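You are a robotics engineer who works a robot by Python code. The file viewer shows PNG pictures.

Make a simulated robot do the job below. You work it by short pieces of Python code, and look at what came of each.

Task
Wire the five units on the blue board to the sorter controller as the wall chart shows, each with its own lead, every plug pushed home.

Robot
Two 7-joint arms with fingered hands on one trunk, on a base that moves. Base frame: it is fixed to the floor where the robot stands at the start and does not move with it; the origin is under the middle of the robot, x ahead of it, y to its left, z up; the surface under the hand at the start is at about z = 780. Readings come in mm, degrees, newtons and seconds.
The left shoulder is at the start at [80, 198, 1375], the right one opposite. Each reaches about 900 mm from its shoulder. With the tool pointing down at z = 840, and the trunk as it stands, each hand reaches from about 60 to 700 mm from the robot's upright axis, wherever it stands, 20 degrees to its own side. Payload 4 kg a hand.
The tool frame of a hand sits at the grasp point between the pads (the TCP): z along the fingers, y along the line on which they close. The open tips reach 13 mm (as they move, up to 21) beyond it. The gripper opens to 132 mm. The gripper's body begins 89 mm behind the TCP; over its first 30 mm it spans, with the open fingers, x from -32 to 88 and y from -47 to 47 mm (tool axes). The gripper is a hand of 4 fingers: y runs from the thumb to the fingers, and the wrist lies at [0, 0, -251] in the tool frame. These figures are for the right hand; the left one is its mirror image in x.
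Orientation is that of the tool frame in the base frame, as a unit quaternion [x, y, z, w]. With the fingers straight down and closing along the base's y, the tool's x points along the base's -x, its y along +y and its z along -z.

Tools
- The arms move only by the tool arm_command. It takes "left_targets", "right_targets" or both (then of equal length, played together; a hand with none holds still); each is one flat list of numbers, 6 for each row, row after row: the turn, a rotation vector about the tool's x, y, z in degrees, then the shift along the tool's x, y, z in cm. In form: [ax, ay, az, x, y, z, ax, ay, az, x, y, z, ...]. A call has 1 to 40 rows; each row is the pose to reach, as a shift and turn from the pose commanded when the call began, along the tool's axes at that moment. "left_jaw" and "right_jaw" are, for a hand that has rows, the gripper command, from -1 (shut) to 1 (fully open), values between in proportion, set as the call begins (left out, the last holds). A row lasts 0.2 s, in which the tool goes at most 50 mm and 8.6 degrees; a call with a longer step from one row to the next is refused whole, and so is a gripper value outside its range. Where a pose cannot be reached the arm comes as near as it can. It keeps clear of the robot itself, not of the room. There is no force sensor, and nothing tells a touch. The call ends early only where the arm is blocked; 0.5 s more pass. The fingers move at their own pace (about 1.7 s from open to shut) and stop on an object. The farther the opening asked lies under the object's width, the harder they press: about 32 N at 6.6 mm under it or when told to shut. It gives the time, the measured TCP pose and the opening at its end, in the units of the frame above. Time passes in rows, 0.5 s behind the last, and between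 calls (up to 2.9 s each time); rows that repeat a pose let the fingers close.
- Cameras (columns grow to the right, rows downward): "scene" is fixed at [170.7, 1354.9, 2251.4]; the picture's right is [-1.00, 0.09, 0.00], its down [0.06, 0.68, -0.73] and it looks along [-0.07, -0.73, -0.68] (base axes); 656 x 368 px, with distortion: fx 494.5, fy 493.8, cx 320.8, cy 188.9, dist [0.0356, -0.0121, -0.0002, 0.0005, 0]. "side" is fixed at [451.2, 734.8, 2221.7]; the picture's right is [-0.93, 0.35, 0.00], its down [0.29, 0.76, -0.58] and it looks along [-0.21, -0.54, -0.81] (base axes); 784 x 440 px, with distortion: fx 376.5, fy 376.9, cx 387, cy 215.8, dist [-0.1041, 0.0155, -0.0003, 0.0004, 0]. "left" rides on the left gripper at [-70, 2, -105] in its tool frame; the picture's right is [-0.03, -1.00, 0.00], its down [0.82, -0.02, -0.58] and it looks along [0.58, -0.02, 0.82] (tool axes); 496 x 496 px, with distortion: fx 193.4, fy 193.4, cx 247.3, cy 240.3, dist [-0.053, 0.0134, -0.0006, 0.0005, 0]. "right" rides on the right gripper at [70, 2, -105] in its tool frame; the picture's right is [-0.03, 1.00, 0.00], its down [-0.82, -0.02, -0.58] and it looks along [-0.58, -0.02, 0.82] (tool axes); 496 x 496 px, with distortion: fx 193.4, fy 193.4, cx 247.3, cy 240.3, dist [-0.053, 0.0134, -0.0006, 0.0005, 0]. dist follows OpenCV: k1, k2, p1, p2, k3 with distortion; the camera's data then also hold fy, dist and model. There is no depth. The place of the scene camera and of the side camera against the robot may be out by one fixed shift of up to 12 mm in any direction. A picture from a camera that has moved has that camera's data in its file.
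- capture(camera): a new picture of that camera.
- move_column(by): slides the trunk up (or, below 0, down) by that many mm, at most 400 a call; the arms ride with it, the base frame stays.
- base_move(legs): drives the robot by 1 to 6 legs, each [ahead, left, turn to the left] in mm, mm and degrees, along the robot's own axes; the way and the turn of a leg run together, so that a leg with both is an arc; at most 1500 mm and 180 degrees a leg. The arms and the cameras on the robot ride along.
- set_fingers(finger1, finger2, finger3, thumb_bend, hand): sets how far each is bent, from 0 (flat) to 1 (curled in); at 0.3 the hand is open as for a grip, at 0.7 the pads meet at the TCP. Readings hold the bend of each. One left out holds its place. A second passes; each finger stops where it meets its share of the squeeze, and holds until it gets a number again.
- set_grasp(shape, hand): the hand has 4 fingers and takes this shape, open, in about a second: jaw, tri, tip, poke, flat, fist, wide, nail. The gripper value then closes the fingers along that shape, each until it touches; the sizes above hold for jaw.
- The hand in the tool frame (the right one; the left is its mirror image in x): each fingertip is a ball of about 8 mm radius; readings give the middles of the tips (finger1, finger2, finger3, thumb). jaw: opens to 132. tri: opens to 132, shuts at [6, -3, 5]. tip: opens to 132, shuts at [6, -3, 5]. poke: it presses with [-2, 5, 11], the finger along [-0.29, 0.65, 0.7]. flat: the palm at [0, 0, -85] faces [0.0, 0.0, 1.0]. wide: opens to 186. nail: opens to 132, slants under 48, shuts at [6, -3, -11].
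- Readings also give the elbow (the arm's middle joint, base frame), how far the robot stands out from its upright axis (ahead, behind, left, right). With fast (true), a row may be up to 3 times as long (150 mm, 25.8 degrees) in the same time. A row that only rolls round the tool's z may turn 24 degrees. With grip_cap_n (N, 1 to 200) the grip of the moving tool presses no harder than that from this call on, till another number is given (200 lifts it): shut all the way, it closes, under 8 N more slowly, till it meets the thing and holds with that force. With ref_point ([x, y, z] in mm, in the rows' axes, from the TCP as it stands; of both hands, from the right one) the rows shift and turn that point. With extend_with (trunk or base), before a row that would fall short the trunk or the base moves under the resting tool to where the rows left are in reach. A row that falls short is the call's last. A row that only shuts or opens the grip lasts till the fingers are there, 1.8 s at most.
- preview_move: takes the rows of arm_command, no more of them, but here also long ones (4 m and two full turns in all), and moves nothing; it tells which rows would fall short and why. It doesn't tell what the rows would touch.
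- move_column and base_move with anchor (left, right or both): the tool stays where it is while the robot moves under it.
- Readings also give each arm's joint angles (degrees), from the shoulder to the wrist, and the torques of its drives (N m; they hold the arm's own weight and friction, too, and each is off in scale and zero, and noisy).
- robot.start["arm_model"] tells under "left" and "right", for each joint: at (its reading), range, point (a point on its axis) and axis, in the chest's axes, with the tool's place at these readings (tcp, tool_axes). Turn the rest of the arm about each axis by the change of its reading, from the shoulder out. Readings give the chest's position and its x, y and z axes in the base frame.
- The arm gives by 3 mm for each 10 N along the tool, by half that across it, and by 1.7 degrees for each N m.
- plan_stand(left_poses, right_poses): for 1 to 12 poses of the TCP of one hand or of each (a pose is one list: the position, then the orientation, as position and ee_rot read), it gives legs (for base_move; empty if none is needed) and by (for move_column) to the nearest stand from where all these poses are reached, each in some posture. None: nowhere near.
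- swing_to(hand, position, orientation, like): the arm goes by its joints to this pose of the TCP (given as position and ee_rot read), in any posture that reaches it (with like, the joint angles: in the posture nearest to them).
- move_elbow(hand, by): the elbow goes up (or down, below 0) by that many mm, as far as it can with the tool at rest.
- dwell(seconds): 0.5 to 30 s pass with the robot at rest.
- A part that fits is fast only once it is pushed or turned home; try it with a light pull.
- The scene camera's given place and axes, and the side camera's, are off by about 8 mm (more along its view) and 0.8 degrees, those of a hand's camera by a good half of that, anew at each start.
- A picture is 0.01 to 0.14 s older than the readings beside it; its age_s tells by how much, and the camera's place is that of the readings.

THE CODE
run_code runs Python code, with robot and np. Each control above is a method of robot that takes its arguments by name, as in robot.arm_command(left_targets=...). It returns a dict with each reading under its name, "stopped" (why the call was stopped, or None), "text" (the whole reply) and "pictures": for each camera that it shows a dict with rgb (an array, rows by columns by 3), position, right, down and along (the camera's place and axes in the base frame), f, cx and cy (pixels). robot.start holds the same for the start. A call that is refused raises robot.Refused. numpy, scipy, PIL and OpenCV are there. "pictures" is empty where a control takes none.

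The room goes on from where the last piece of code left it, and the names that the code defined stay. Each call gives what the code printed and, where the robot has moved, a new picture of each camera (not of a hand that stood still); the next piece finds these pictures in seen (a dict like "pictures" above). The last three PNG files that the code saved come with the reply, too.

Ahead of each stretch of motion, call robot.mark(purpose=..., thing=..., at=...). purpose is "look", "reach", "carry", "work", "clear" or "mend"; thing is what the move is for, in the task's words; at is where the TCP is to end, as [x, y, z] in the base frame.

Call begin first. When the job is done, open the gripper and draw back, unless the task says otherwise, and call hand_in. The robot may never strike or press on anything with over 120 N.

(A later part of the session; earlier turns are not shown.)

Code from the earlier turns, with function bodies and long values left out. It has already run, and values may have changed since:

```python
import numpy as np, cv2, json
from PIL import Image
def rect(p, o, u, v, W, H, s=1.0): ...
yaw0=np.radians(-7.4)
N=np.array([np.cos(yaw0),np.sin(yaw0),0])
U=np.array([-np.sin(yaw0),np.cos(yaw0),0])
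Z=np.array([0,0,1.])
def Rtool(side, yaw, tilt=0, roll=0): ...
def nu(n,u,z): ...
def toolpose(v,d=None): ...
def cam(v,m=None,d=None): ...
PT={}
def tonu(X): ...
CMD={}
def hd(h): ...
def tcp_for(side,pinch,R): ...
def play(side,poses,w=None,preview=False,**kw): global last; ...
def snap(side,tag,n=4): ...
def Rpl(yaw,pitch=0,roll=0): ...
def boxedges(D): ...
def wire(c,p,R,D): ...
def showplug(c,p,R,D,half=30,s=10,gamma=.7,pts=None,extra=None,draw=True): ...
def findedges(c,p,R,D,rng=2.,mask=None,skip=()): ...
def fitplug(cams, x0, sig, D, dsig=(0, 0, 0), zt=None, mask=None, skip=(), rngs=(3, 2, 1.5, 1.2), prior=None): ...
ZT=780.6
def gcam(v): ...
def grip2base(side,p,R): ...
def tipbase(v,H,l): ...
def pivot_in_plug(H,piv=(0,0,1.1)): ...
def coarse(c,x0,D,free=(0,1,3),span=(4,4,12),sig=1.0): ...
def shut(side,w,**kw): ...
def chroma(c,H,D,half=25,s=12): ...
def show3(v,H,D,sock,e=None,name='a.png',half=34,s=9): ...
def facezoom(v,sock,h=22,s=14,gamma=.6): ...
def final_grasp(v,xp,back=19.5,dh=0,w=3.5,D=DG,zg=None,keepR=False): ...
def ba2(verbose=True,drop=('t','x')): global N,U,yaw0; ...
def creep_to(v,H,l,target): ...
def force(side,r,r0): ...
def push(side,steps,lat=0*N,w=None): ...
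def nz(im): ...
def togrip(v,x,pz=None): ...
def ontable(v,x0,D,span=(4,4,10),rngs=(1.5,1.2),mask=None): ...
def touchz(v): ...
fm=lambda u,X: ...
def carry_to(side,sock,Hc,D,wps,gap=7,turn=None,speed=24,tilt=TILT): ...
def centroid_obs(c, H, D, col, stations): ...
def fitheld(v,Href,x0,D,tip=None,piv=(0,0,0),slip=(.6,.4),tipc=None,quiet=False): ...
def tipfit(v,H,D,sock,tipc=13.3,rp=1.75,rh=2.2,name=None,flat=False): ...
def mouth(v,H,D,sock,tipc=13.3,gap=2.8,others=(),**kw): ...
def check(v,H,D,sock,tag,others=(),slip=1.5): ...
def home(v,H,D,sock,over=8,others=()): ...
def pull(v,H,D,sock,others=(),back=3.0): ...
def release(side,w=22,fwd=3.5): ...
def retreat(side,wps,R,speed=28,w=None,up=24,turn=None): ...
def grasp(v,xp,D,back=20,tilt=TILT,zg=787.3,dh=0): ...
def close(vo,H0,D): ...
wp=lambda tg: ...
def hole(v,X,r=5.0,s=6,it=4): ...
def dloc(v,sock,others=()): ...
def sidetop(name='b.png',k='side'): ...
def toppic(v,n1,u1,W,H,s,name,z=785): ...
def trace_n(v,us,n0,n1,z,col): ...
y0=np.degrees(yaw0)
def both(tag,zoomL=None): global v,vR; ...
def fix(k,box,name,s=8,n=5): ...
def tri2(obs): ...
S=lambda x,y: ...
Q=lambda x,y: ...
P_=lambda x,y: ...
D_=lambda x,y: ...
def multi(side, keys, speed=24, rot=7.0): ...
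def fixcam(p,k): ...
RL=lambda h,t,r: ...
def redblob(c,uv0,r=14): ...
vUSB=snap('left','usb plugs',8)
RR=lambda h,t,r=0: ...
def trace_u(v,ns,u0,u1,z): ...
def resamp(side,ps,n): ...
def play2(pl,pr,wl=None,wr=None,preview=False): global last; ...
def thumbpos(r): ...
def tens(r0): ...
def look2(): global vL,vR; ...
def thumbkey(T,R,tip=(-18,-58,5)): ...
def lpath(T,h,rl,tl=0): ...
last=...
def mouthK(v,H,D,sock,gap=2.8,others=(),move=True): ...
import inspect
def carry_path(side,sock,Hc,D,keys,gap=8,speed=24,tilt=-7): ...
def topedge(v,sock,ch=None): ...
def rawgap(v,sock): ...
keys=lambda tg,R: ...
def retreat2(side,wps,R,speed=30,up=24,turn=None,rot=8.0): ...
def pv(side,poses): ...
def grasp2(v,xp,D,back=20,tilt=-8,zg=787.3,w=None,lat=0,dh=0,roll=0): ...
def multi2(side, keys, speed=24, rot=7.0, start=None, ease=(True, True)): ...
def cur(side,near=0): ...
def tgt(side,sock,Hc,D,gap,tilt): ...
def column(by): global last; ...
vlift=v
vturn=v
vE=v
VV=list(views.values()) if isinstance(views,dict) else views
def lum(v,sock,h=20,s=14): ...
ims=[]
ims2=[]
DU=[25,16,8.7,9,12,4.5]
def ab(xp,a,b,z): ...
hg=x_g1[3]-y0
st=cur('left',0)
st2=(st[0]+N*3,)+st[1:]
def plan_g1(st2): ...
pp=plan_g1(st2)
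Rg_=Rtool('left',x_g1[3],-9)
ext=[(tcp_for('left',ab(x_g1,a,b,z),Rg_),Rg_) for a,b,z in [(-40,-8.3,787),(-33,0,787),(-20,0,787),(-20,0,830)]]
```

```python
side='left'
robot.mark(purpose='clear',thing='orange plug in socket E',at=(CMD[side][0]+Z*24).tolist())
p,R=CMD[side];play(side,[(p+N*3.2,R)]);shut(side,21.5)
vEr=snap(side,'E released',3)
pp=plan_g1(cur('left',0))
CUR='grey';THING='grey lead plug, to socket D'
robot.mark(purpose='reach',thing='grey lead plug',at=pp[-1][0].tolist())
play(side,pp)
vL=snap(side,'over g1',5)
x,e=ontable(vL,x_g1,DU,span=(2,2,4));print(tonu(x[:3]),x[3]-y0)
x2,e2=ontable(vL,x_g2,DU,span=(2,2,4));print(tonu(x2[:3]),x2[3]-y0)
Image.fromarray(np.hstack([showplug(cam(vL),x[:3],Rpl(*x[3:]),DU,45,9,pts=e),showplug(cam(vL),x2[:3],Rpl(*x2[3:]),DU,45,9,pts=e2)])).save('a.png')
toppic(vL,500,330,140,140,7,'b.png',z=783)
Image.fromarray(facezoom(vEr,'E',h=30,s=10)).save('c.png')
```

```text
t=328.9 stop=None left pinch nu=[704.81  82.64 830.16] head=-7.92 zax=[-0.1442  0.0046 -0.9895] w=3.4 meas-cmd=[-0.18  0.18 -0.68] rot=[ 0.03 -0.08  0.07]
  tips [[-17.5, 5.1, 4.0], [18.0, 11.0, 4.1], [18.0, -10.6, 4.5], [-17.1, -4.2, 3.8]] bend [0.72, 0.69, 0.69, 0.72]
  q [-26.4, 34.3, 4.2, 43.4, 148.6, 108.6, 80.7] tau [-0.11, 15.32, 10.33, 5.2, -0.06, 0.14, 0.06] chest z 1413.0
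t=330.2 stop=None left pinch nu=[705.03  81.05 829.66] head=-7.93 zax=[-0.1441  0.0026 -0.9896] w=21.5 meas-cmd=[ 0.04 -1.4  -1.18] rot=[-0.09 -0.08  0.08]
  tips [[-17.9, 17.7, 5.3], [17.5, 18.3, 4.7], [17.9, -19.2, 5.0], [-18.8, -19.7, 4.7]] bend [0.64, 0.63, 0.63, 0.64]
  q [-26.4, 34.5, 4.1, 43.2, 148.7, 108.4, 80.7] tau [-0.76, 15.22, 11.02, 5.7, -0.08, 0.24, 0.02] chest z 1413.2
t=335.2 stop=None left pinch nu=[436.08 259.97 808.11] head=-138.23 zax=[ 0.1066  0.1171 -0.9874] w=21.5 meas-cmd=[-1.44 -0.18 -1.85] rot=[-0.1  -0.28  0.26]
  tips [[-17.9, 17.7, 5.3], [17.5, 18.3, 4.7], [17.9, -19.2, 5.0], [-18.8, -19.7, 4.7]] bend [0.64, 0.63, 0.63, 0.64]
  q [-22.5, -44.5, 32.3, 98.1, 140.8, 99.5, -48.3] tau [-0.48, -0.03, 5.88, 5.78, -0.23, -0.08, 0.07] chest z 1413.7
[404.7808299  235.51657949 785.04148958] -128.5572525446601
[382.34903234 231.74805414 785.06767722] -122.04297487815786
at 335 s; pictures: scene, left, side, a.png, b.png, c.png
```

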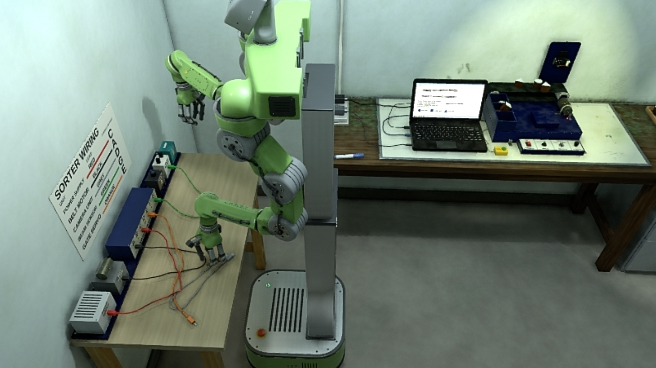

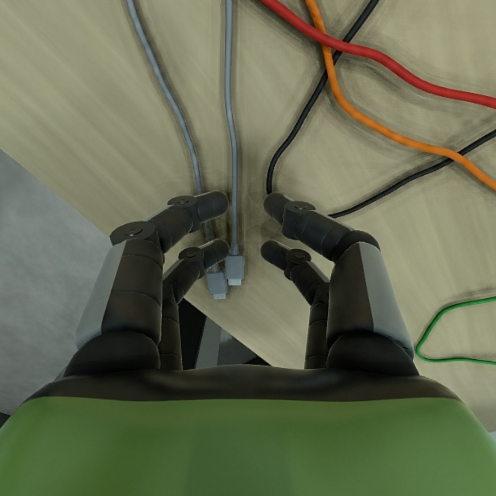

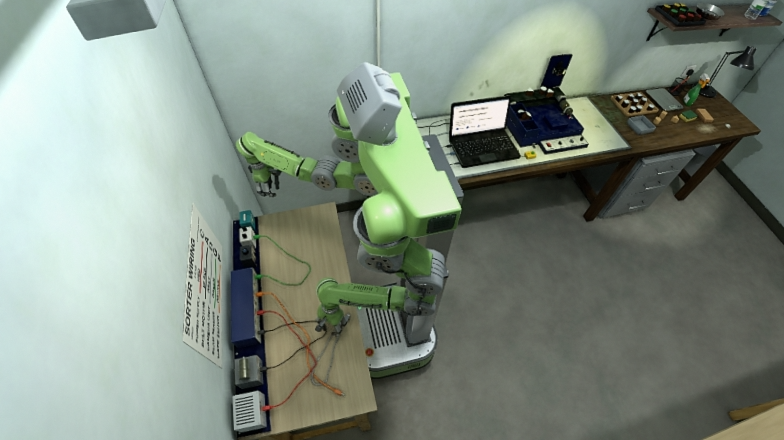

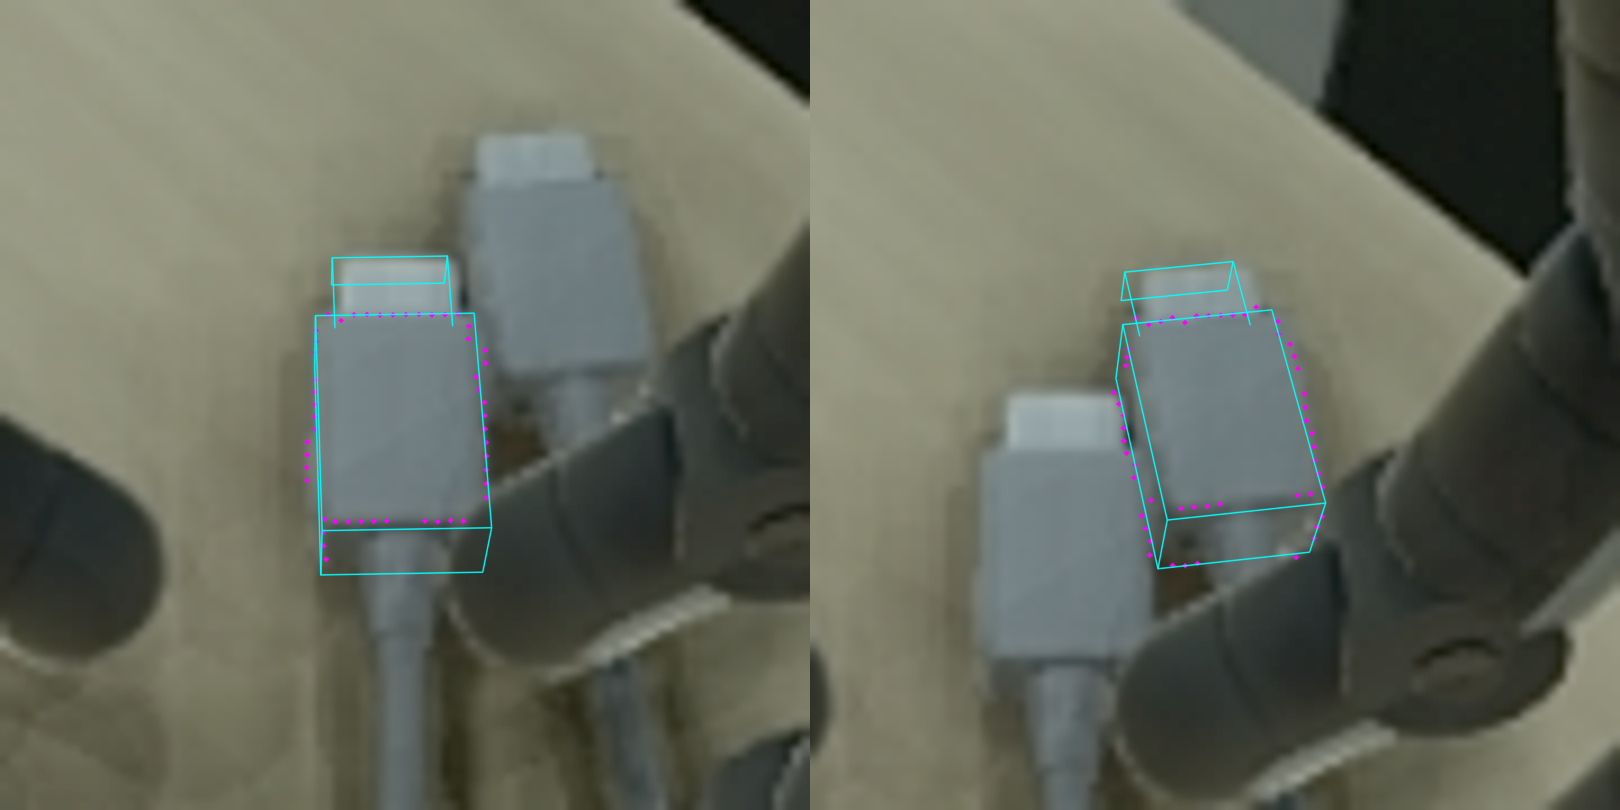

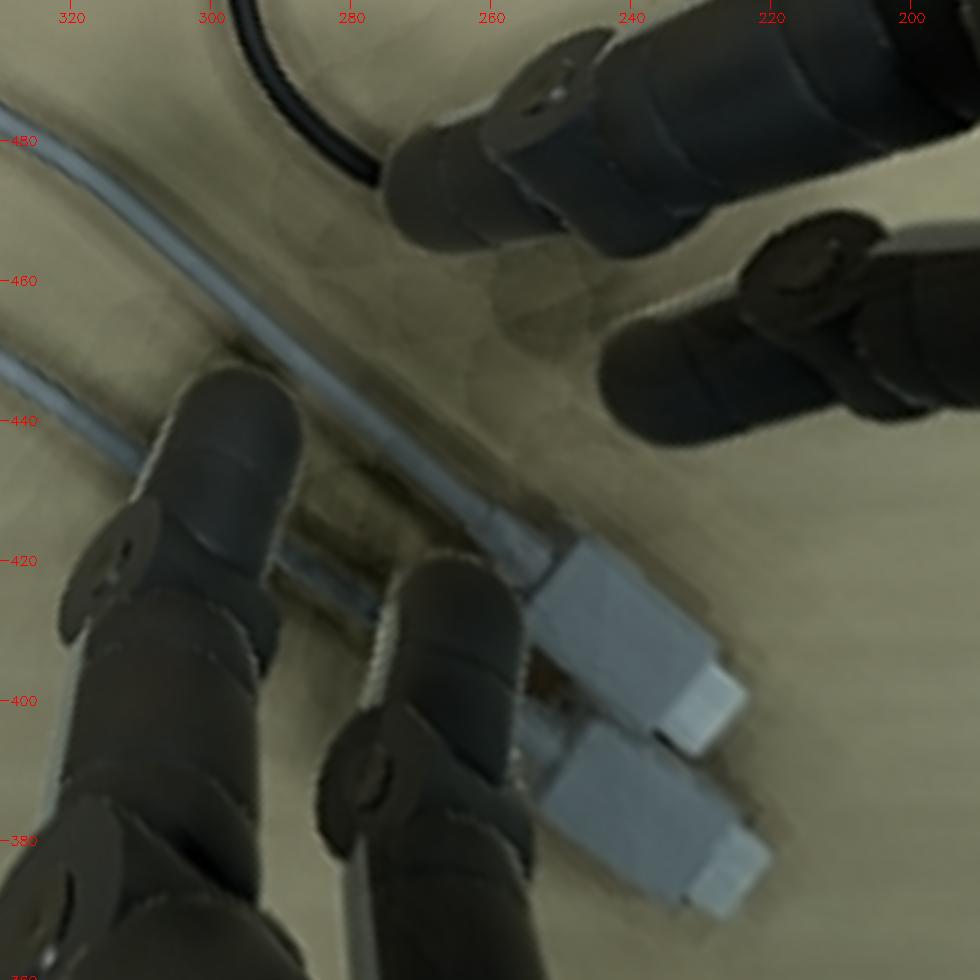

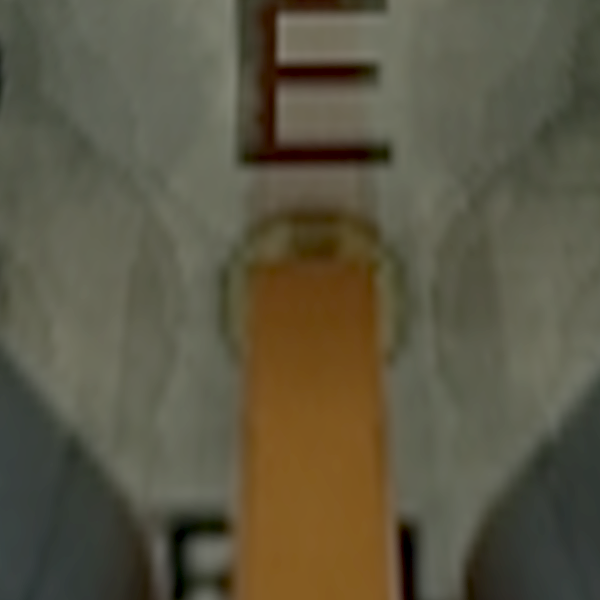

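```python
x=x.copy();x[3]=y0-129.8
pm,Rm=toolpose(vL);pc,Rc_=CMD[side];CMD[side]=((pm+pc)/2,Rc_)
hg=x[3]-y0;st=cur(side,-130)
keys=[(ab(x,-40,-8.2,796),hg,-9,0),(ab(x,-40,-8.2,790),hg,-9,0),(ab(x,-39,-6,789.5),hg,-9,0),(ab(x,-33,0.5,789.5),hg,-9,0),(ab(x,-22,0.5,789.3),hg,-9,0),(ab(x,-20,0,786.5),hg,-9,0)]
pp=multi2(side,keys,start=st,speed=7);print(len(pp))
robot.mark(purpose='reach',thing='grey lead plug',at=pp[-1][0].tolist())
r0=last;play(side,pp);print('F',force(side,last,r0))
vo=snap(side,'open at plug',5);touchz(vo)
x,e=ontable(vo,x,DU,span=(3,3,6));H0=togrip(vo,x);print('open',H0.round(2),'pivot',pivot_in_plug(H0,(0,0,0)).round(2))
Image.fromarray(showplug(cam(vo),x[:3],Rpl(*x[3:]),DU,55,8,pts=e)).save('a.png')
```

```text
8
t=337.2 stop=None left pinch nu=[419.54 250.49 790.37] head=-137.41 zax=[ 0.1012  0.1176 -0.9879] w=20.2 meas-cmd=[ 1.9  -0.34  3.85] rot=[-0.16 -0.07  0.11]
  tips [[-17.9, 17.7, 5.3], [17.8, 18.3, 4.7], [17.9, -17.1, 4.9], [-18.8, -19.7, 4.7]] bend [0.64, 0.64, 0.65, 0.64]
  q [-27.6, -44.3, 29.5, 97.2, 142.0, 96.2, -40.4] tau [-1.25, -2.15, 2.97, 3.17, 0.94, 0.54, 0.04] chest z 1413.8
F [-2.5 -3.1 -8.1]
pinch z 790.41
open [24.35 -1.9  -1.61 -1.78  8.87  0.07] pivot [-23.85   1.15   5.35]
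at 337 s; pictures: scene, left, side, a.png
```

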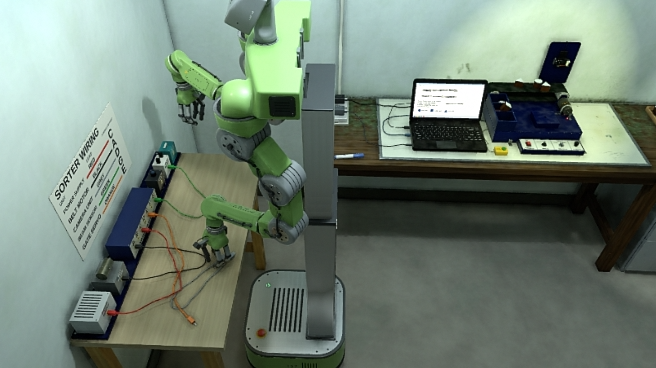

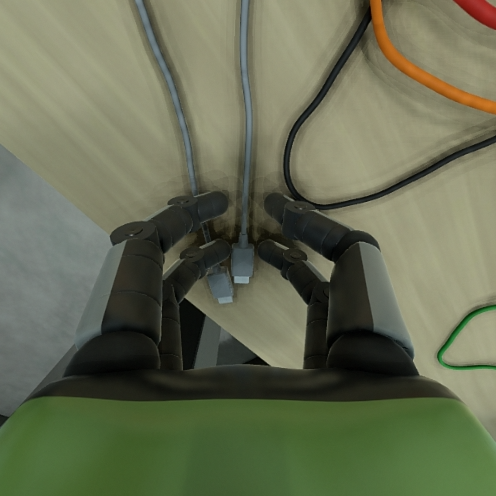

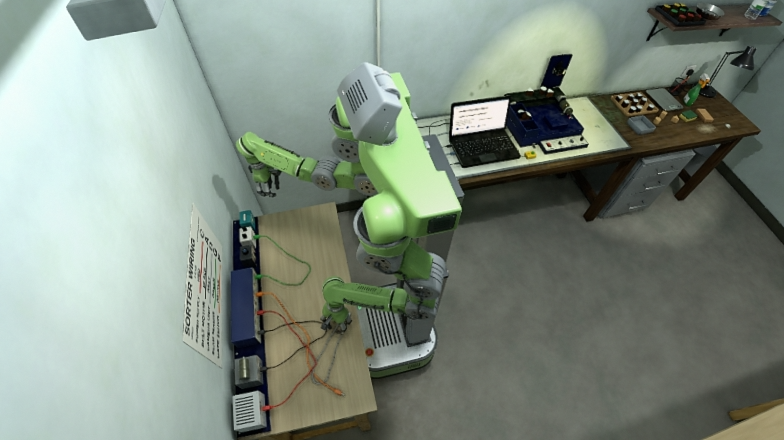

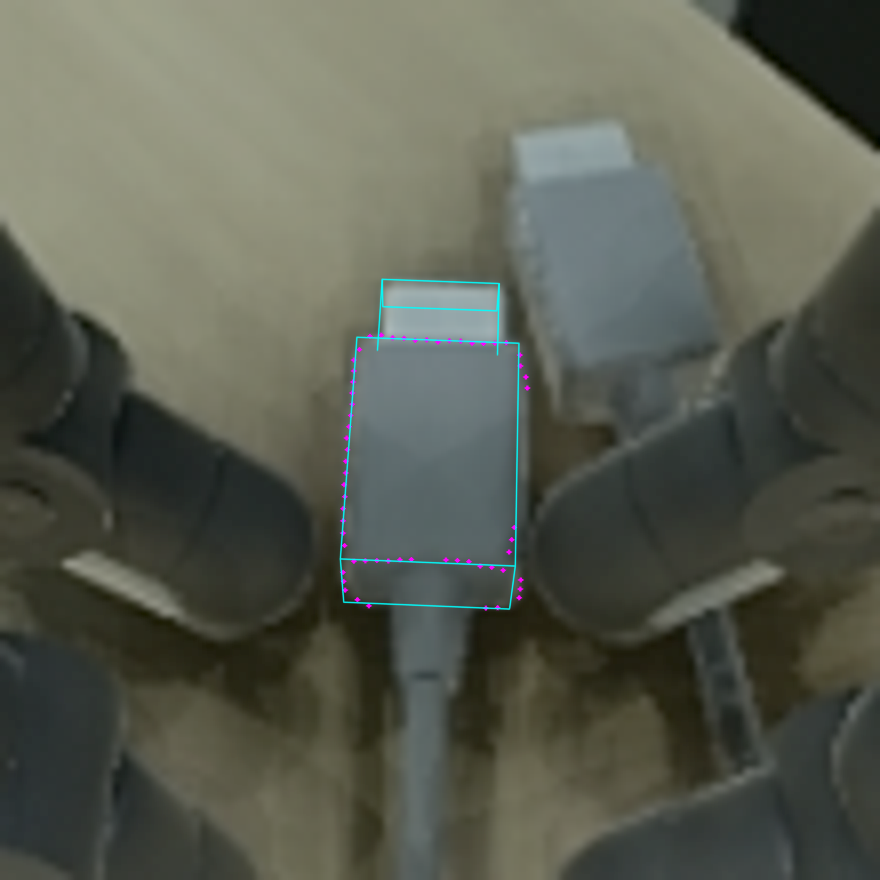

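```python
x=x.copy();x[3]-=-0.6
hg=x[3]-y0;Rg_=Rtool(side,x[3],-9)
pp=[(tcp_for(side,ab(x,a,b,z),Rg_),Rg_) for a,b,z in [(-22,0.3,791.5),(-18.5,0.3,791.5),(-18,0,786.3)]]
r1=last;play(side,pp);print('F',force(side,last,r0))
vo=snap(side,'open at plug',5);touchz(vo)
x,e=ontable(vo,x,DU,span=(3,3,4));H0=togrip(vo,x);print('open',H0.round(2),'pivot',pivot_in_plug(H0,(0,0,0)).round(2))
Image.fromarray(showplug(cam(vo),x[:3],Rpl(*x[3:]),DU,55,8,pts=e)).save('a.png')
```

```text
t=338.3 stop=None left pinch nu=[415.48 245.52 790.54] head=-138.47 zax=[ 0.1087  0.1133 -0.9876] w=21.7 meas-cmd=[ 1.53 -1.42  4.25] rot=[-0.29 -0.37  0.12]
  tips [[-17.9, 17.7, 5.3], [17.1, 21.2, 4.7], [18.1, -19.5, 4.8], [-18.8, -19.7, 4.7]] bend [0.64, 0.62, 0.63, 0.64]
  q [-29.3, -44.6, 29.3, 97.6, 142.2, 95.8, -39.5] tau [-0.82, -2.24, 2.48, 2.32, 0.91, 0.26, 0.06] chest z 1413.9
F [ -1.1  -3.2 -12.4]
pinch z 790.32
open [18.89 -1.08 -2.32  0.86  9.05 -0.63] pivot [-18.27   1.3    5.28]
at 338 s; pictures: scene, left, side, a.png
```

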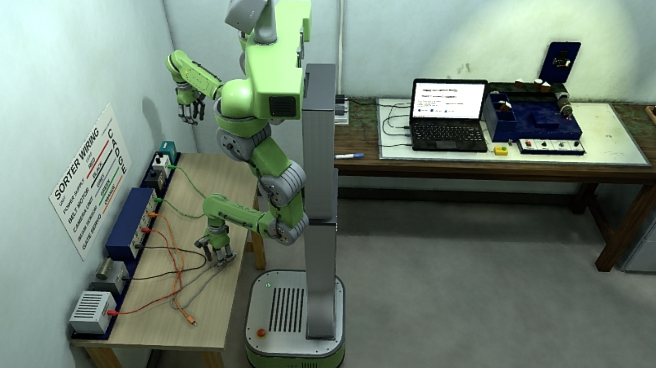

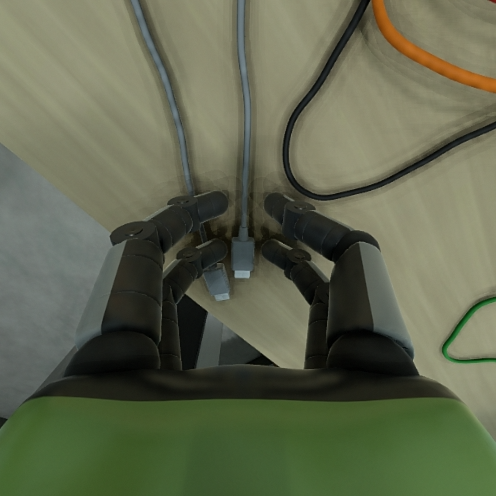

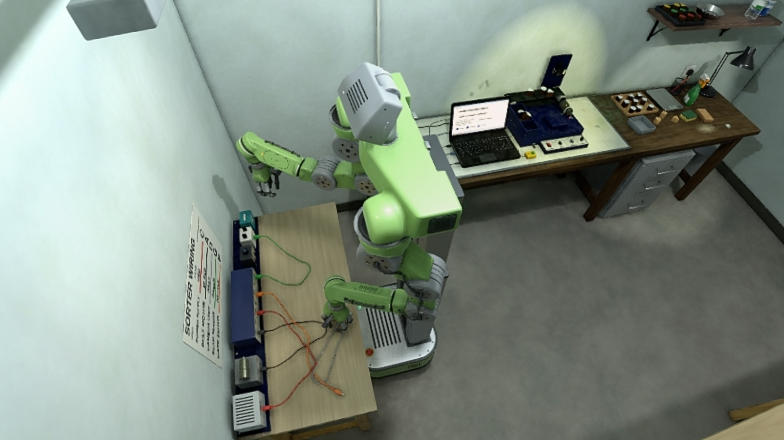

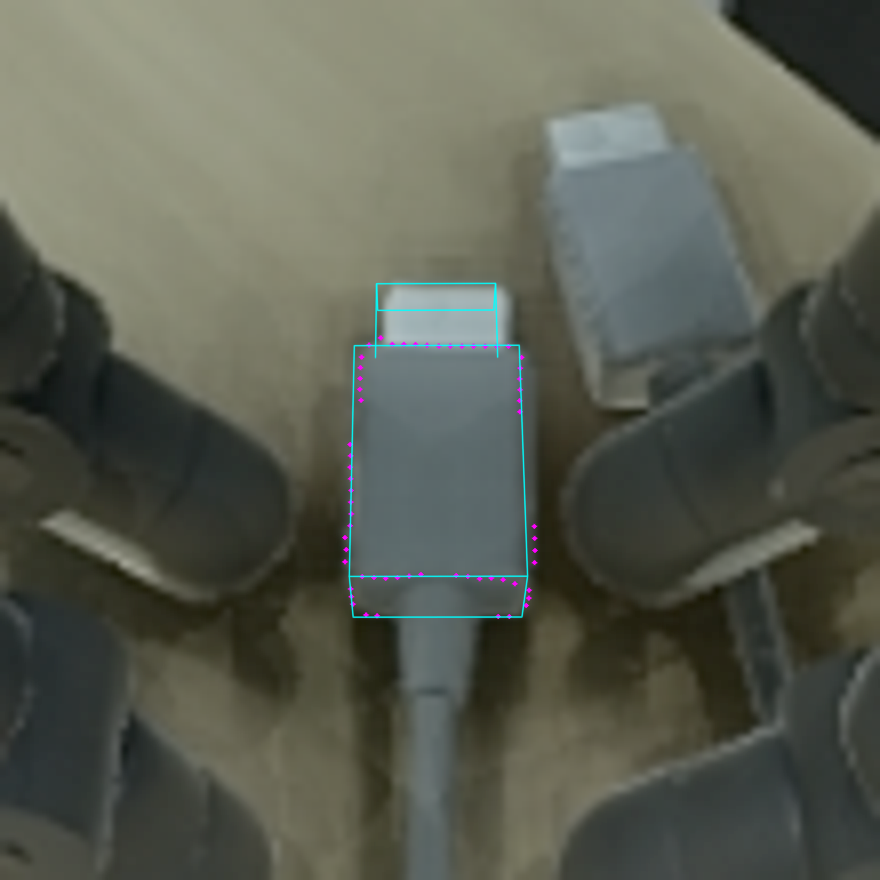

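```python
p,R=CMD[side];d=-np.cross(Z,hd(x[3]))*1.0
play(side,[(p-Z*2.0+d,R)],w=0)
shut(side,0);print('F',force(side,last,r0))
v=snap(side,'closed',5)
Hs=H0.copy();l=pivot_in_plug(H0,(0,0,0));Hs[3]=0;Hs[:3]=-Rpl(*Hs[3:])@[l[0],0,l[2]]
Hs[2]-=grip2base(side,*toolpose(v))[0][2]-grip2base(side,vo['tcp'],vo['R'])[0][2]
Hc,e=fitheld(v,Hs,Hs,DU,slip=(1.5,.4))
xt,et=ontable(v,x,DU,span=(2,2,4));print('as on table',togrip(v,xt).round(2))
Image.fromarray(np.hstack([showplug(gcam(v),Hc[:3],Rpl(*Hc[3:]),DU,45,9,pts=e),showplug(gcam(v),Hc[:3],Rpl(*Hc[3:]),DU,45,9,draw=False)])).save('b.png')
```

```text
t=339.0 stop=None left pinch nu=[415.2  244.94 789.59] head=-138.51 zax=[ 0.1036  0.1059 -0.989 ] w=8.0 meas-cmd=[ 2.07 -2.6   5.15] rot=[-0.71 -0.07  0.08]
  tips [[-17.9, 10.1, 5.2], [18.0, 18.0, 5.5], [17.8, -14.3, 5.1], [-18.3, -11.6, 5.5]] bend [0.69, 0.64, 0.66, 0.69]
  q [-28.8, -44.7, 29.3, 97.6, 142.6, 95.7, -40.1] tau [-0.28, -3.31, 0.9, 1.51, 0.22, 0.03, 0.01] chest z 1415.1
t=339.6 stop=None left pinch nu=[414.98 245.83 789.38] head=-138.52 zax=[ 0.1027  0.1077 -0.9889] w=5.6 meas-cmd=[ 1.85 -1.72  4.95] rot=[-0.61 -0.02  0.09]
  tips [[-17.5, 4.0, 4.1], [18.0, 16.2, 3.1], [17.8, -11.2, 3.0], [-18.7, -5.1, 2.8]] bend [0.72, 0.66, 0.69, 0.71]
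  q [-28.8, -44.7, 29.1, 97.4, 142.7, 95.5, -40.0] tau [-1.26, -1.36, 2.64, 2.78, -0.04, -0.18, 0.09] chest z 1415.0
F [  1.   -0.5 -11.8]
held [17.9  -2.5  -0.99 -0.79  6.54 -0.2 ] pivot [-17.71   2.25   3.04] was [-18.63   0.02   3.02] W 17.1 nco 5 sd [0.33 0.12 0.36 0.3  0.85 0.94]
as on table [17.62 -3.36 -0.33 -2.21  8.48  0.02]
at 340 s; pictures: scene, left, side, b.png
```

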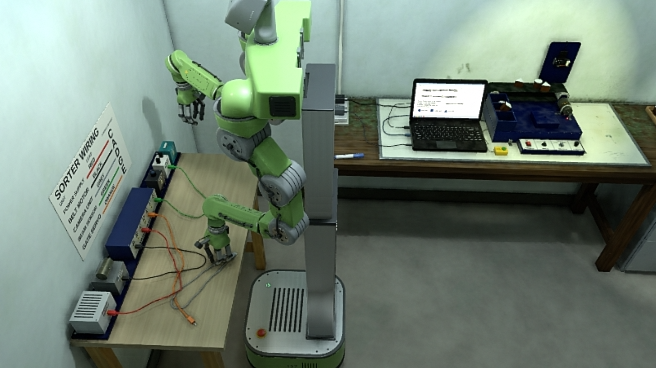

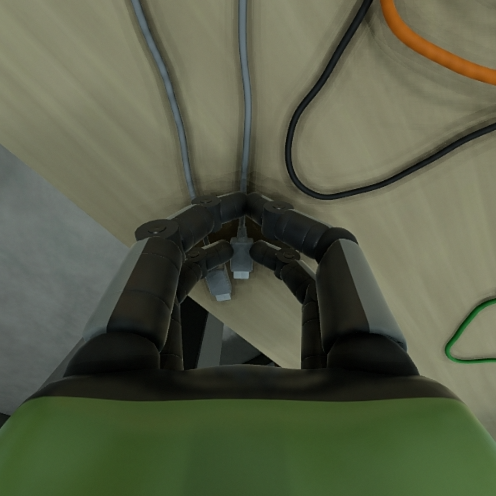

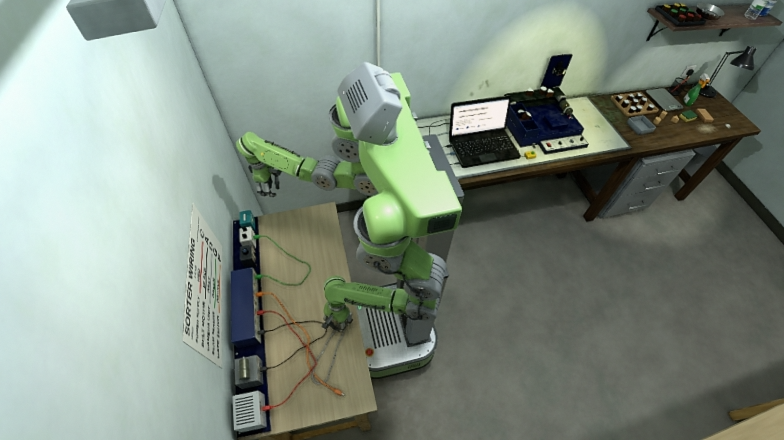

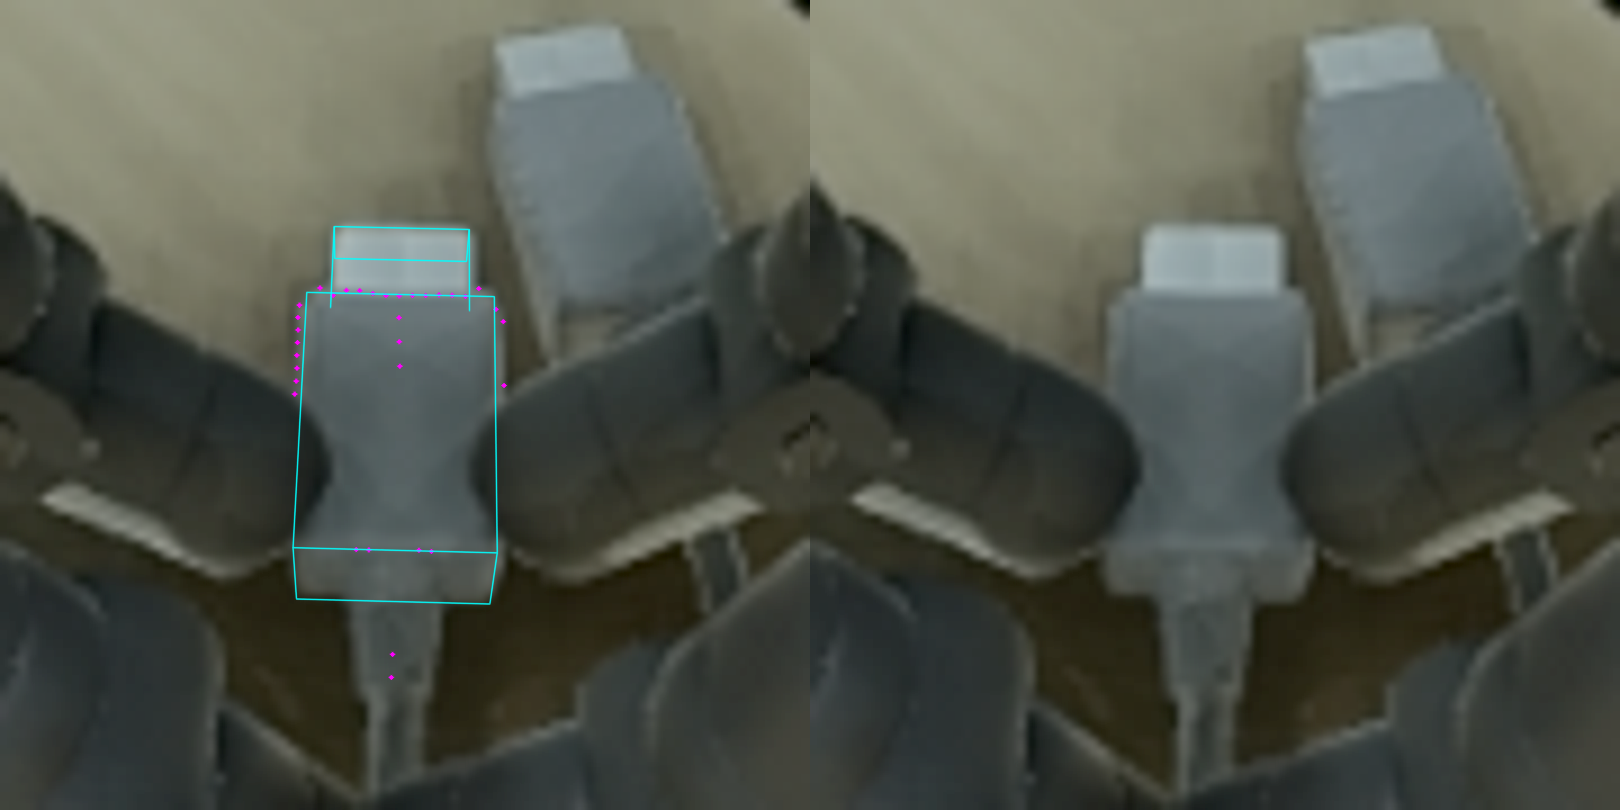

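```python
c=gcam(v);print(c['position'])
im=cv2.resize(v['rgb'].astype(np.uint8)[190:320,150:340],None,fx=8,fy=8,interpolation=cv2.INTER_CUBIC);Image.fromarray((255*(im/255.)**.6).astype(np.uint8)).save('a.png')
# rectify onto the plane of the front fingers (grip frame: x forward, y left, z up), leaning with the tool
for nm,xo in (('b.png',0),('c.png',-8)):
    im=rect(c,np.array([xo,70,60.]),np.array([0,-1.,0]),np.array([0,0,-1.]),140,80,9).copy();im=(255*(im/255.)**.6).astype(np.uint8)
    for y_ in range(-60,61,10): cv2.line(im,((70-y_)*9,0),((70-y_)*9,720),(255,255,0),1);cv2.putText(im,str(y_),((70-y_)*9+2,14),0,.5,(255,0,0),1)
    for z_ in range(-10,60,10): cv2.line(im,(0,(60-z_)*9),(1260,(60-z_)*9),(255,255,0),1);cv2.putText(im,str(z_),(2,(60-z_)*9-2),0,.5,(255,0,0),1)
    Image.fromarray(im).save(nm)
```

```text
[-87.00719312   0.32558763 111.2192808 ]
at 340 s; pictures: a.png, b.png, c.png
```

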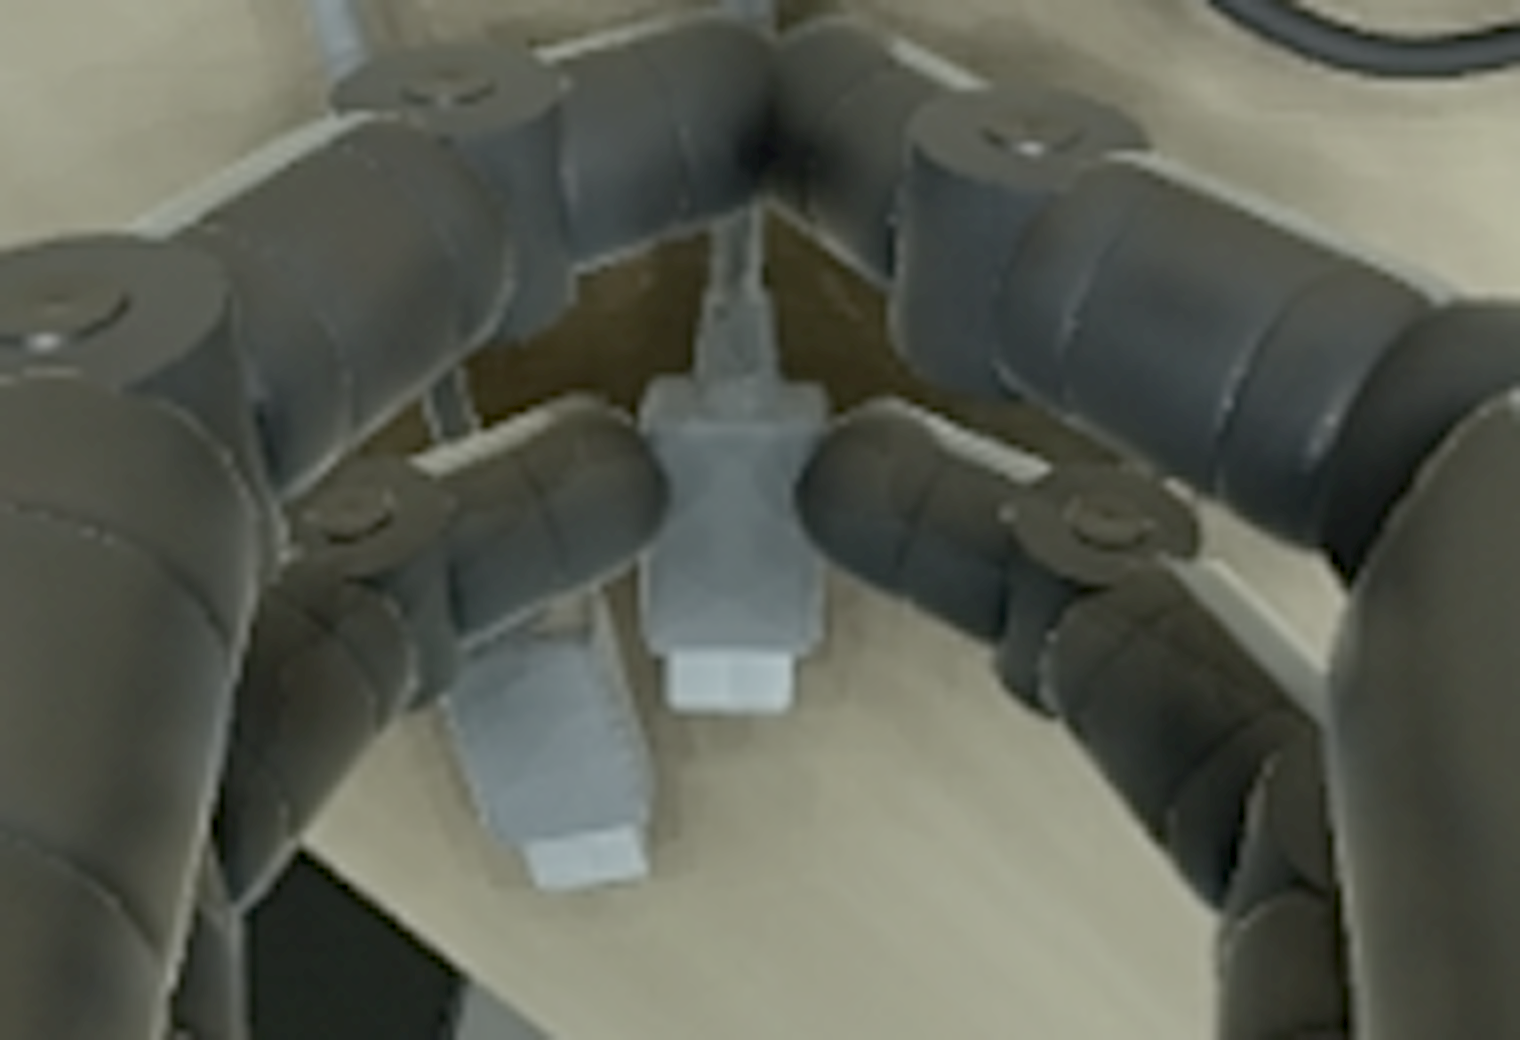

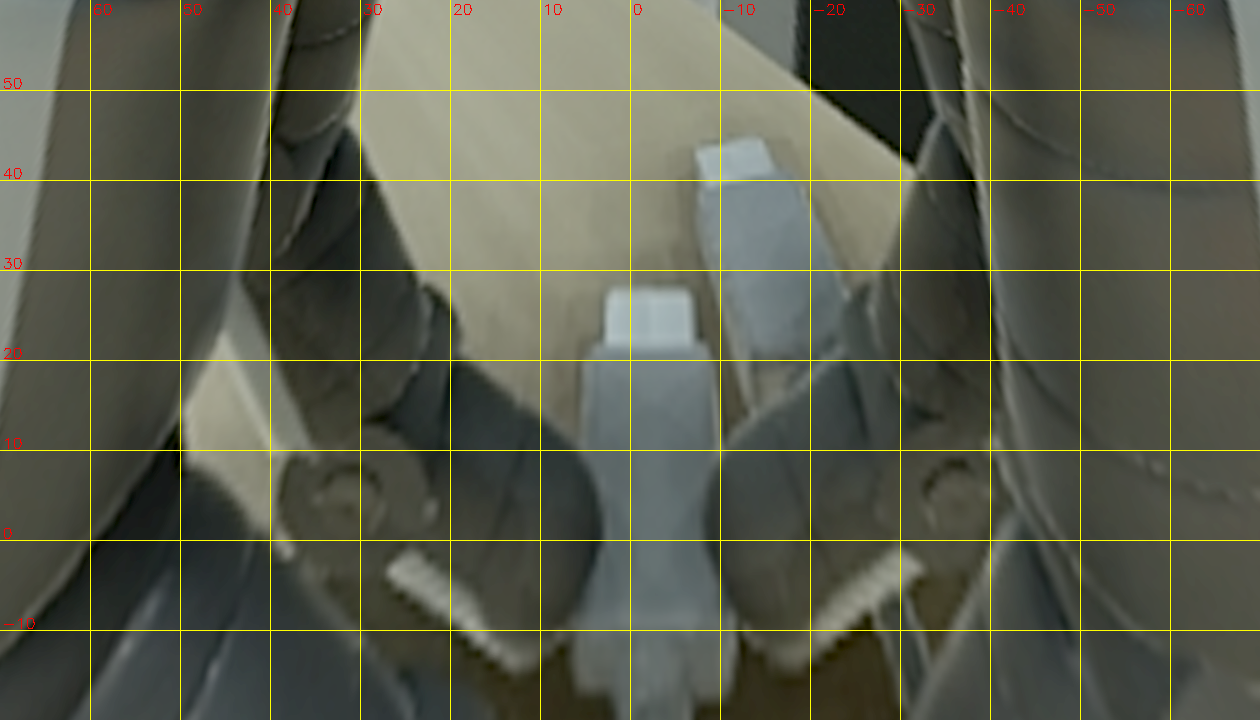

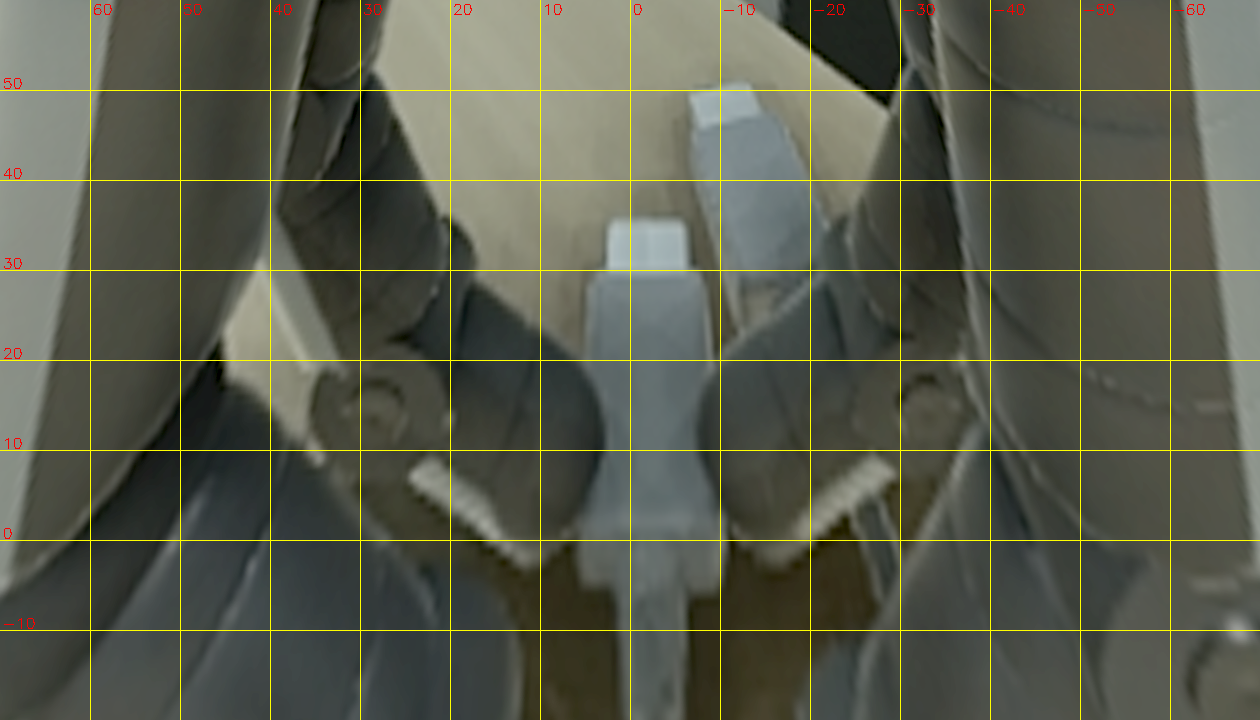

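```python
st=cur(side,-130);tg=tgt('left','D',Hc,DU,12,-8)+U*1.5
keys=[(st[0]+Z*40,st[1],-9,0),(nu(480,215,865),-95,-9,0),(nu(575,160,880),-35,-8,0),(nu(635,125,860),-3,-8,0),(tg-N*22+Z*5,0,-8,0),(tg,np.degrees(yaw0)-y0,-8,0)]
pp=multi2(side,keys,start=st,speed=22,rot=7.5);t=pv(side,pp);print(len(pp),t)
if 'every row' in t:
    robot.mark(purpose='carry',thing=THING,at=pp[-1][0].tolist())
    play(side,pp[:4])
    vl=snap(side,'g1 lifted',4)
    Hl,e=fitheld(vl,Hc,Hc,DU,slip=(1.0,1.0))
    Image.fromarray(np.hstack([showplug(gcam(vl),Hl[:3],Rpl(*Hl[3:]),DU,45,9,pts=e),showplug(gcam(vl),Hl[:3],Rpl(*Hl[3:]),DU,45,9,draw=False)])).save('b.png')
```

```text
26 every row is in reach
t=340.9 stop=None left pinch nu=[421.39 242.9  824.  ] head=-133.94 zax=[ 0.0959  0.1196 -0.9882] w=5.3 meas-cmd=[-0.13 -0.59 -0.42] rot=[-0.38 -0.19  0.19]
  tips [[-17.5, 4.0, 4.1], [18.2, 14.7, 3.3], [17.8, -9.2, 3.9], [-18.0, -4.4, 3.5]] bend [0.72, 0.66, 0.69, 0.71]
  q [-29.1, -46.9, 33.4, 101.4, 138.5, 104.3, -40.0] tau [-0.92, -0.98, 6.14, 6.28, -0.41, 0.05, 0.06] chest z 1413.7
held [18.08 -2.55 -0.37 -0.65  8.15 -0.68] pivot [-17.87   2.31   2.96] was [-17.71   2.25   3.04] W 15.9 nco 5 sd [0.63 0.11 0.64 0.28 1.38 0.93]
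at 341 s; pictures: scene, left, side, b.png
```

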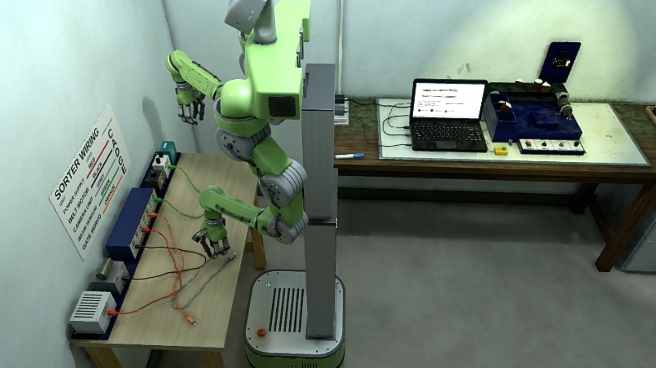

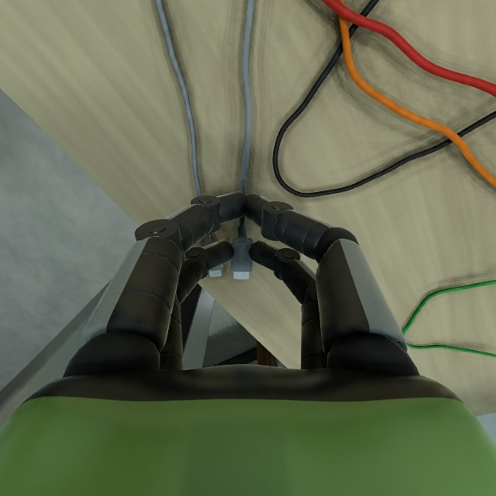

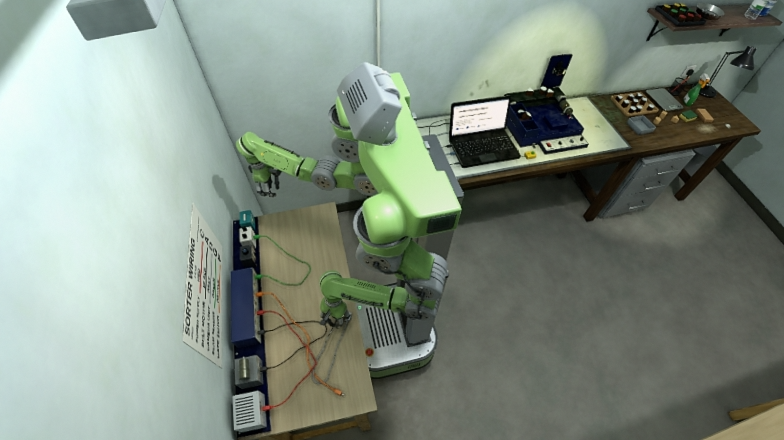

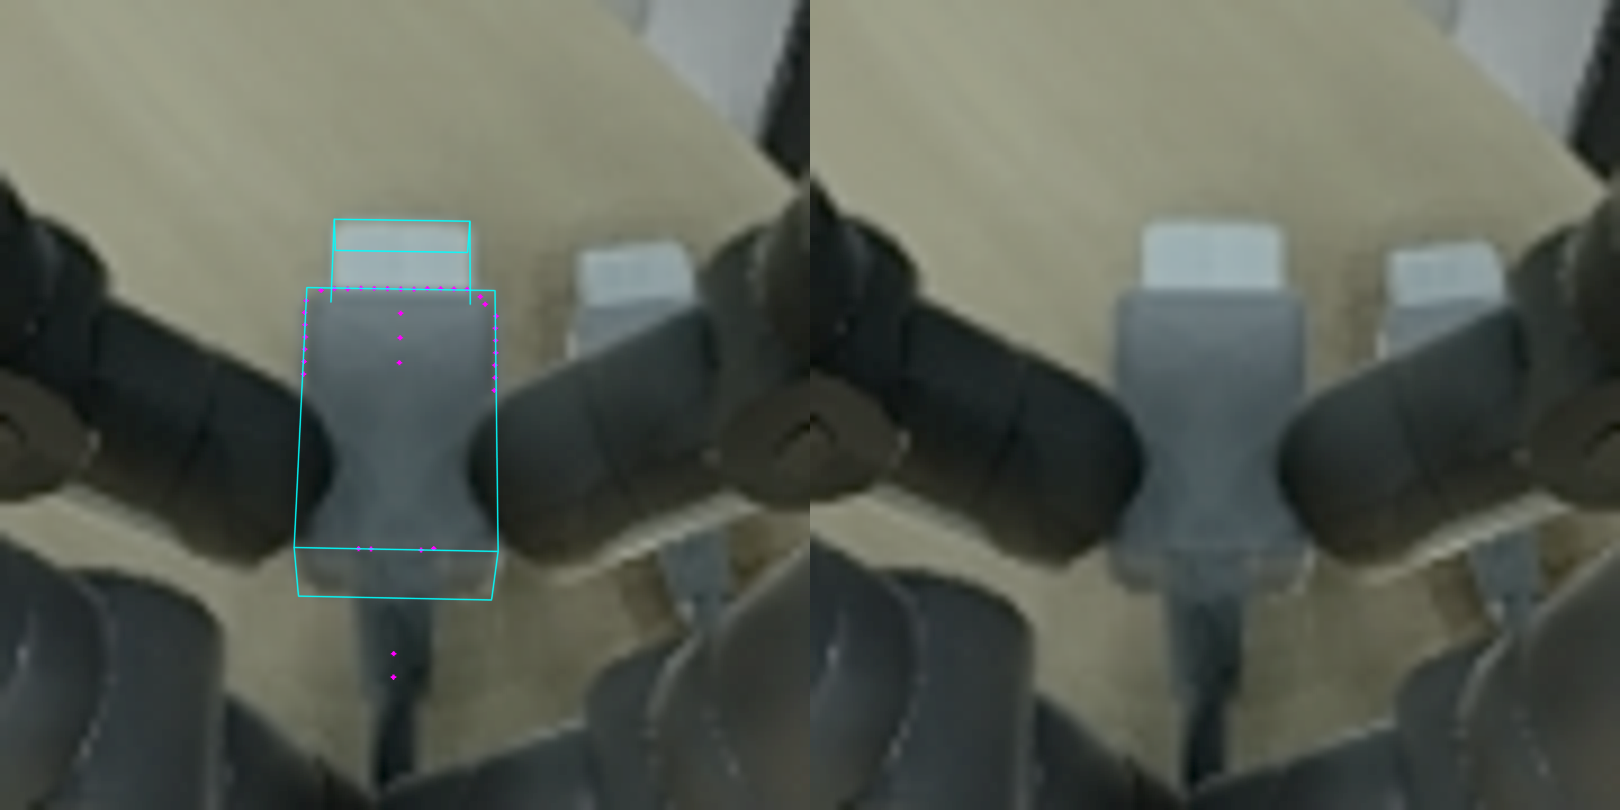

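```python
play(side,pp[4:])
v=snap(side,'D gap',6)
H,e=fitheld(v,Hl,Hl,DU,slip=(1.0,.6))
print('tip-sock (no loc)',tonu(tipbase(v,H,9)-PT['D']).round(2))
show3(v,H,DU,'D',e,half=40,s=8)
Image.fromarray(facezoom(v,'D',h=24,s=14)).save('b.png')
sidetop('c.png')
```

```text
t=345.5 stop=None left pinch nu=[687.94 122.27 833.03] head=-7.71 zax=[-0.134 -0.001 -0.991] w=5.3 meas-cmd=[ 1.15 -0.95  0.09] rot=[-0.06 -0.3  -0.01]
  tips [[-17.7, 5.3, 3.7], [18.2, 14.7, 3.3], [17.8, -9.2, 3.9], [-18.0, -4.4, 3.5]] bend [0.72, 0.66, 0.69, 0.71]
  q [-23.1, 23.2, 9.2, 55.6, 144.0, 116.7, 73.7] tau [-0.58, 12.92, 10.69, 6.14, -0.02, 0.32, 0.02] chest z 1414.8
held [18.05 -2.83 -0.31 -1.02  8.37 -0.93] pivot [-17.86   2.46   2.98] was [-17.87   2.31   2.96] W 15.5 nco 5 sd [0.44 0.13 0.47 0.31 1.09 0.95]
tip-sock (no loc) [-11.1   -2.69   0.72]
at 346 s; pictures: scene, left, side, a.png, b.png, c.png
```

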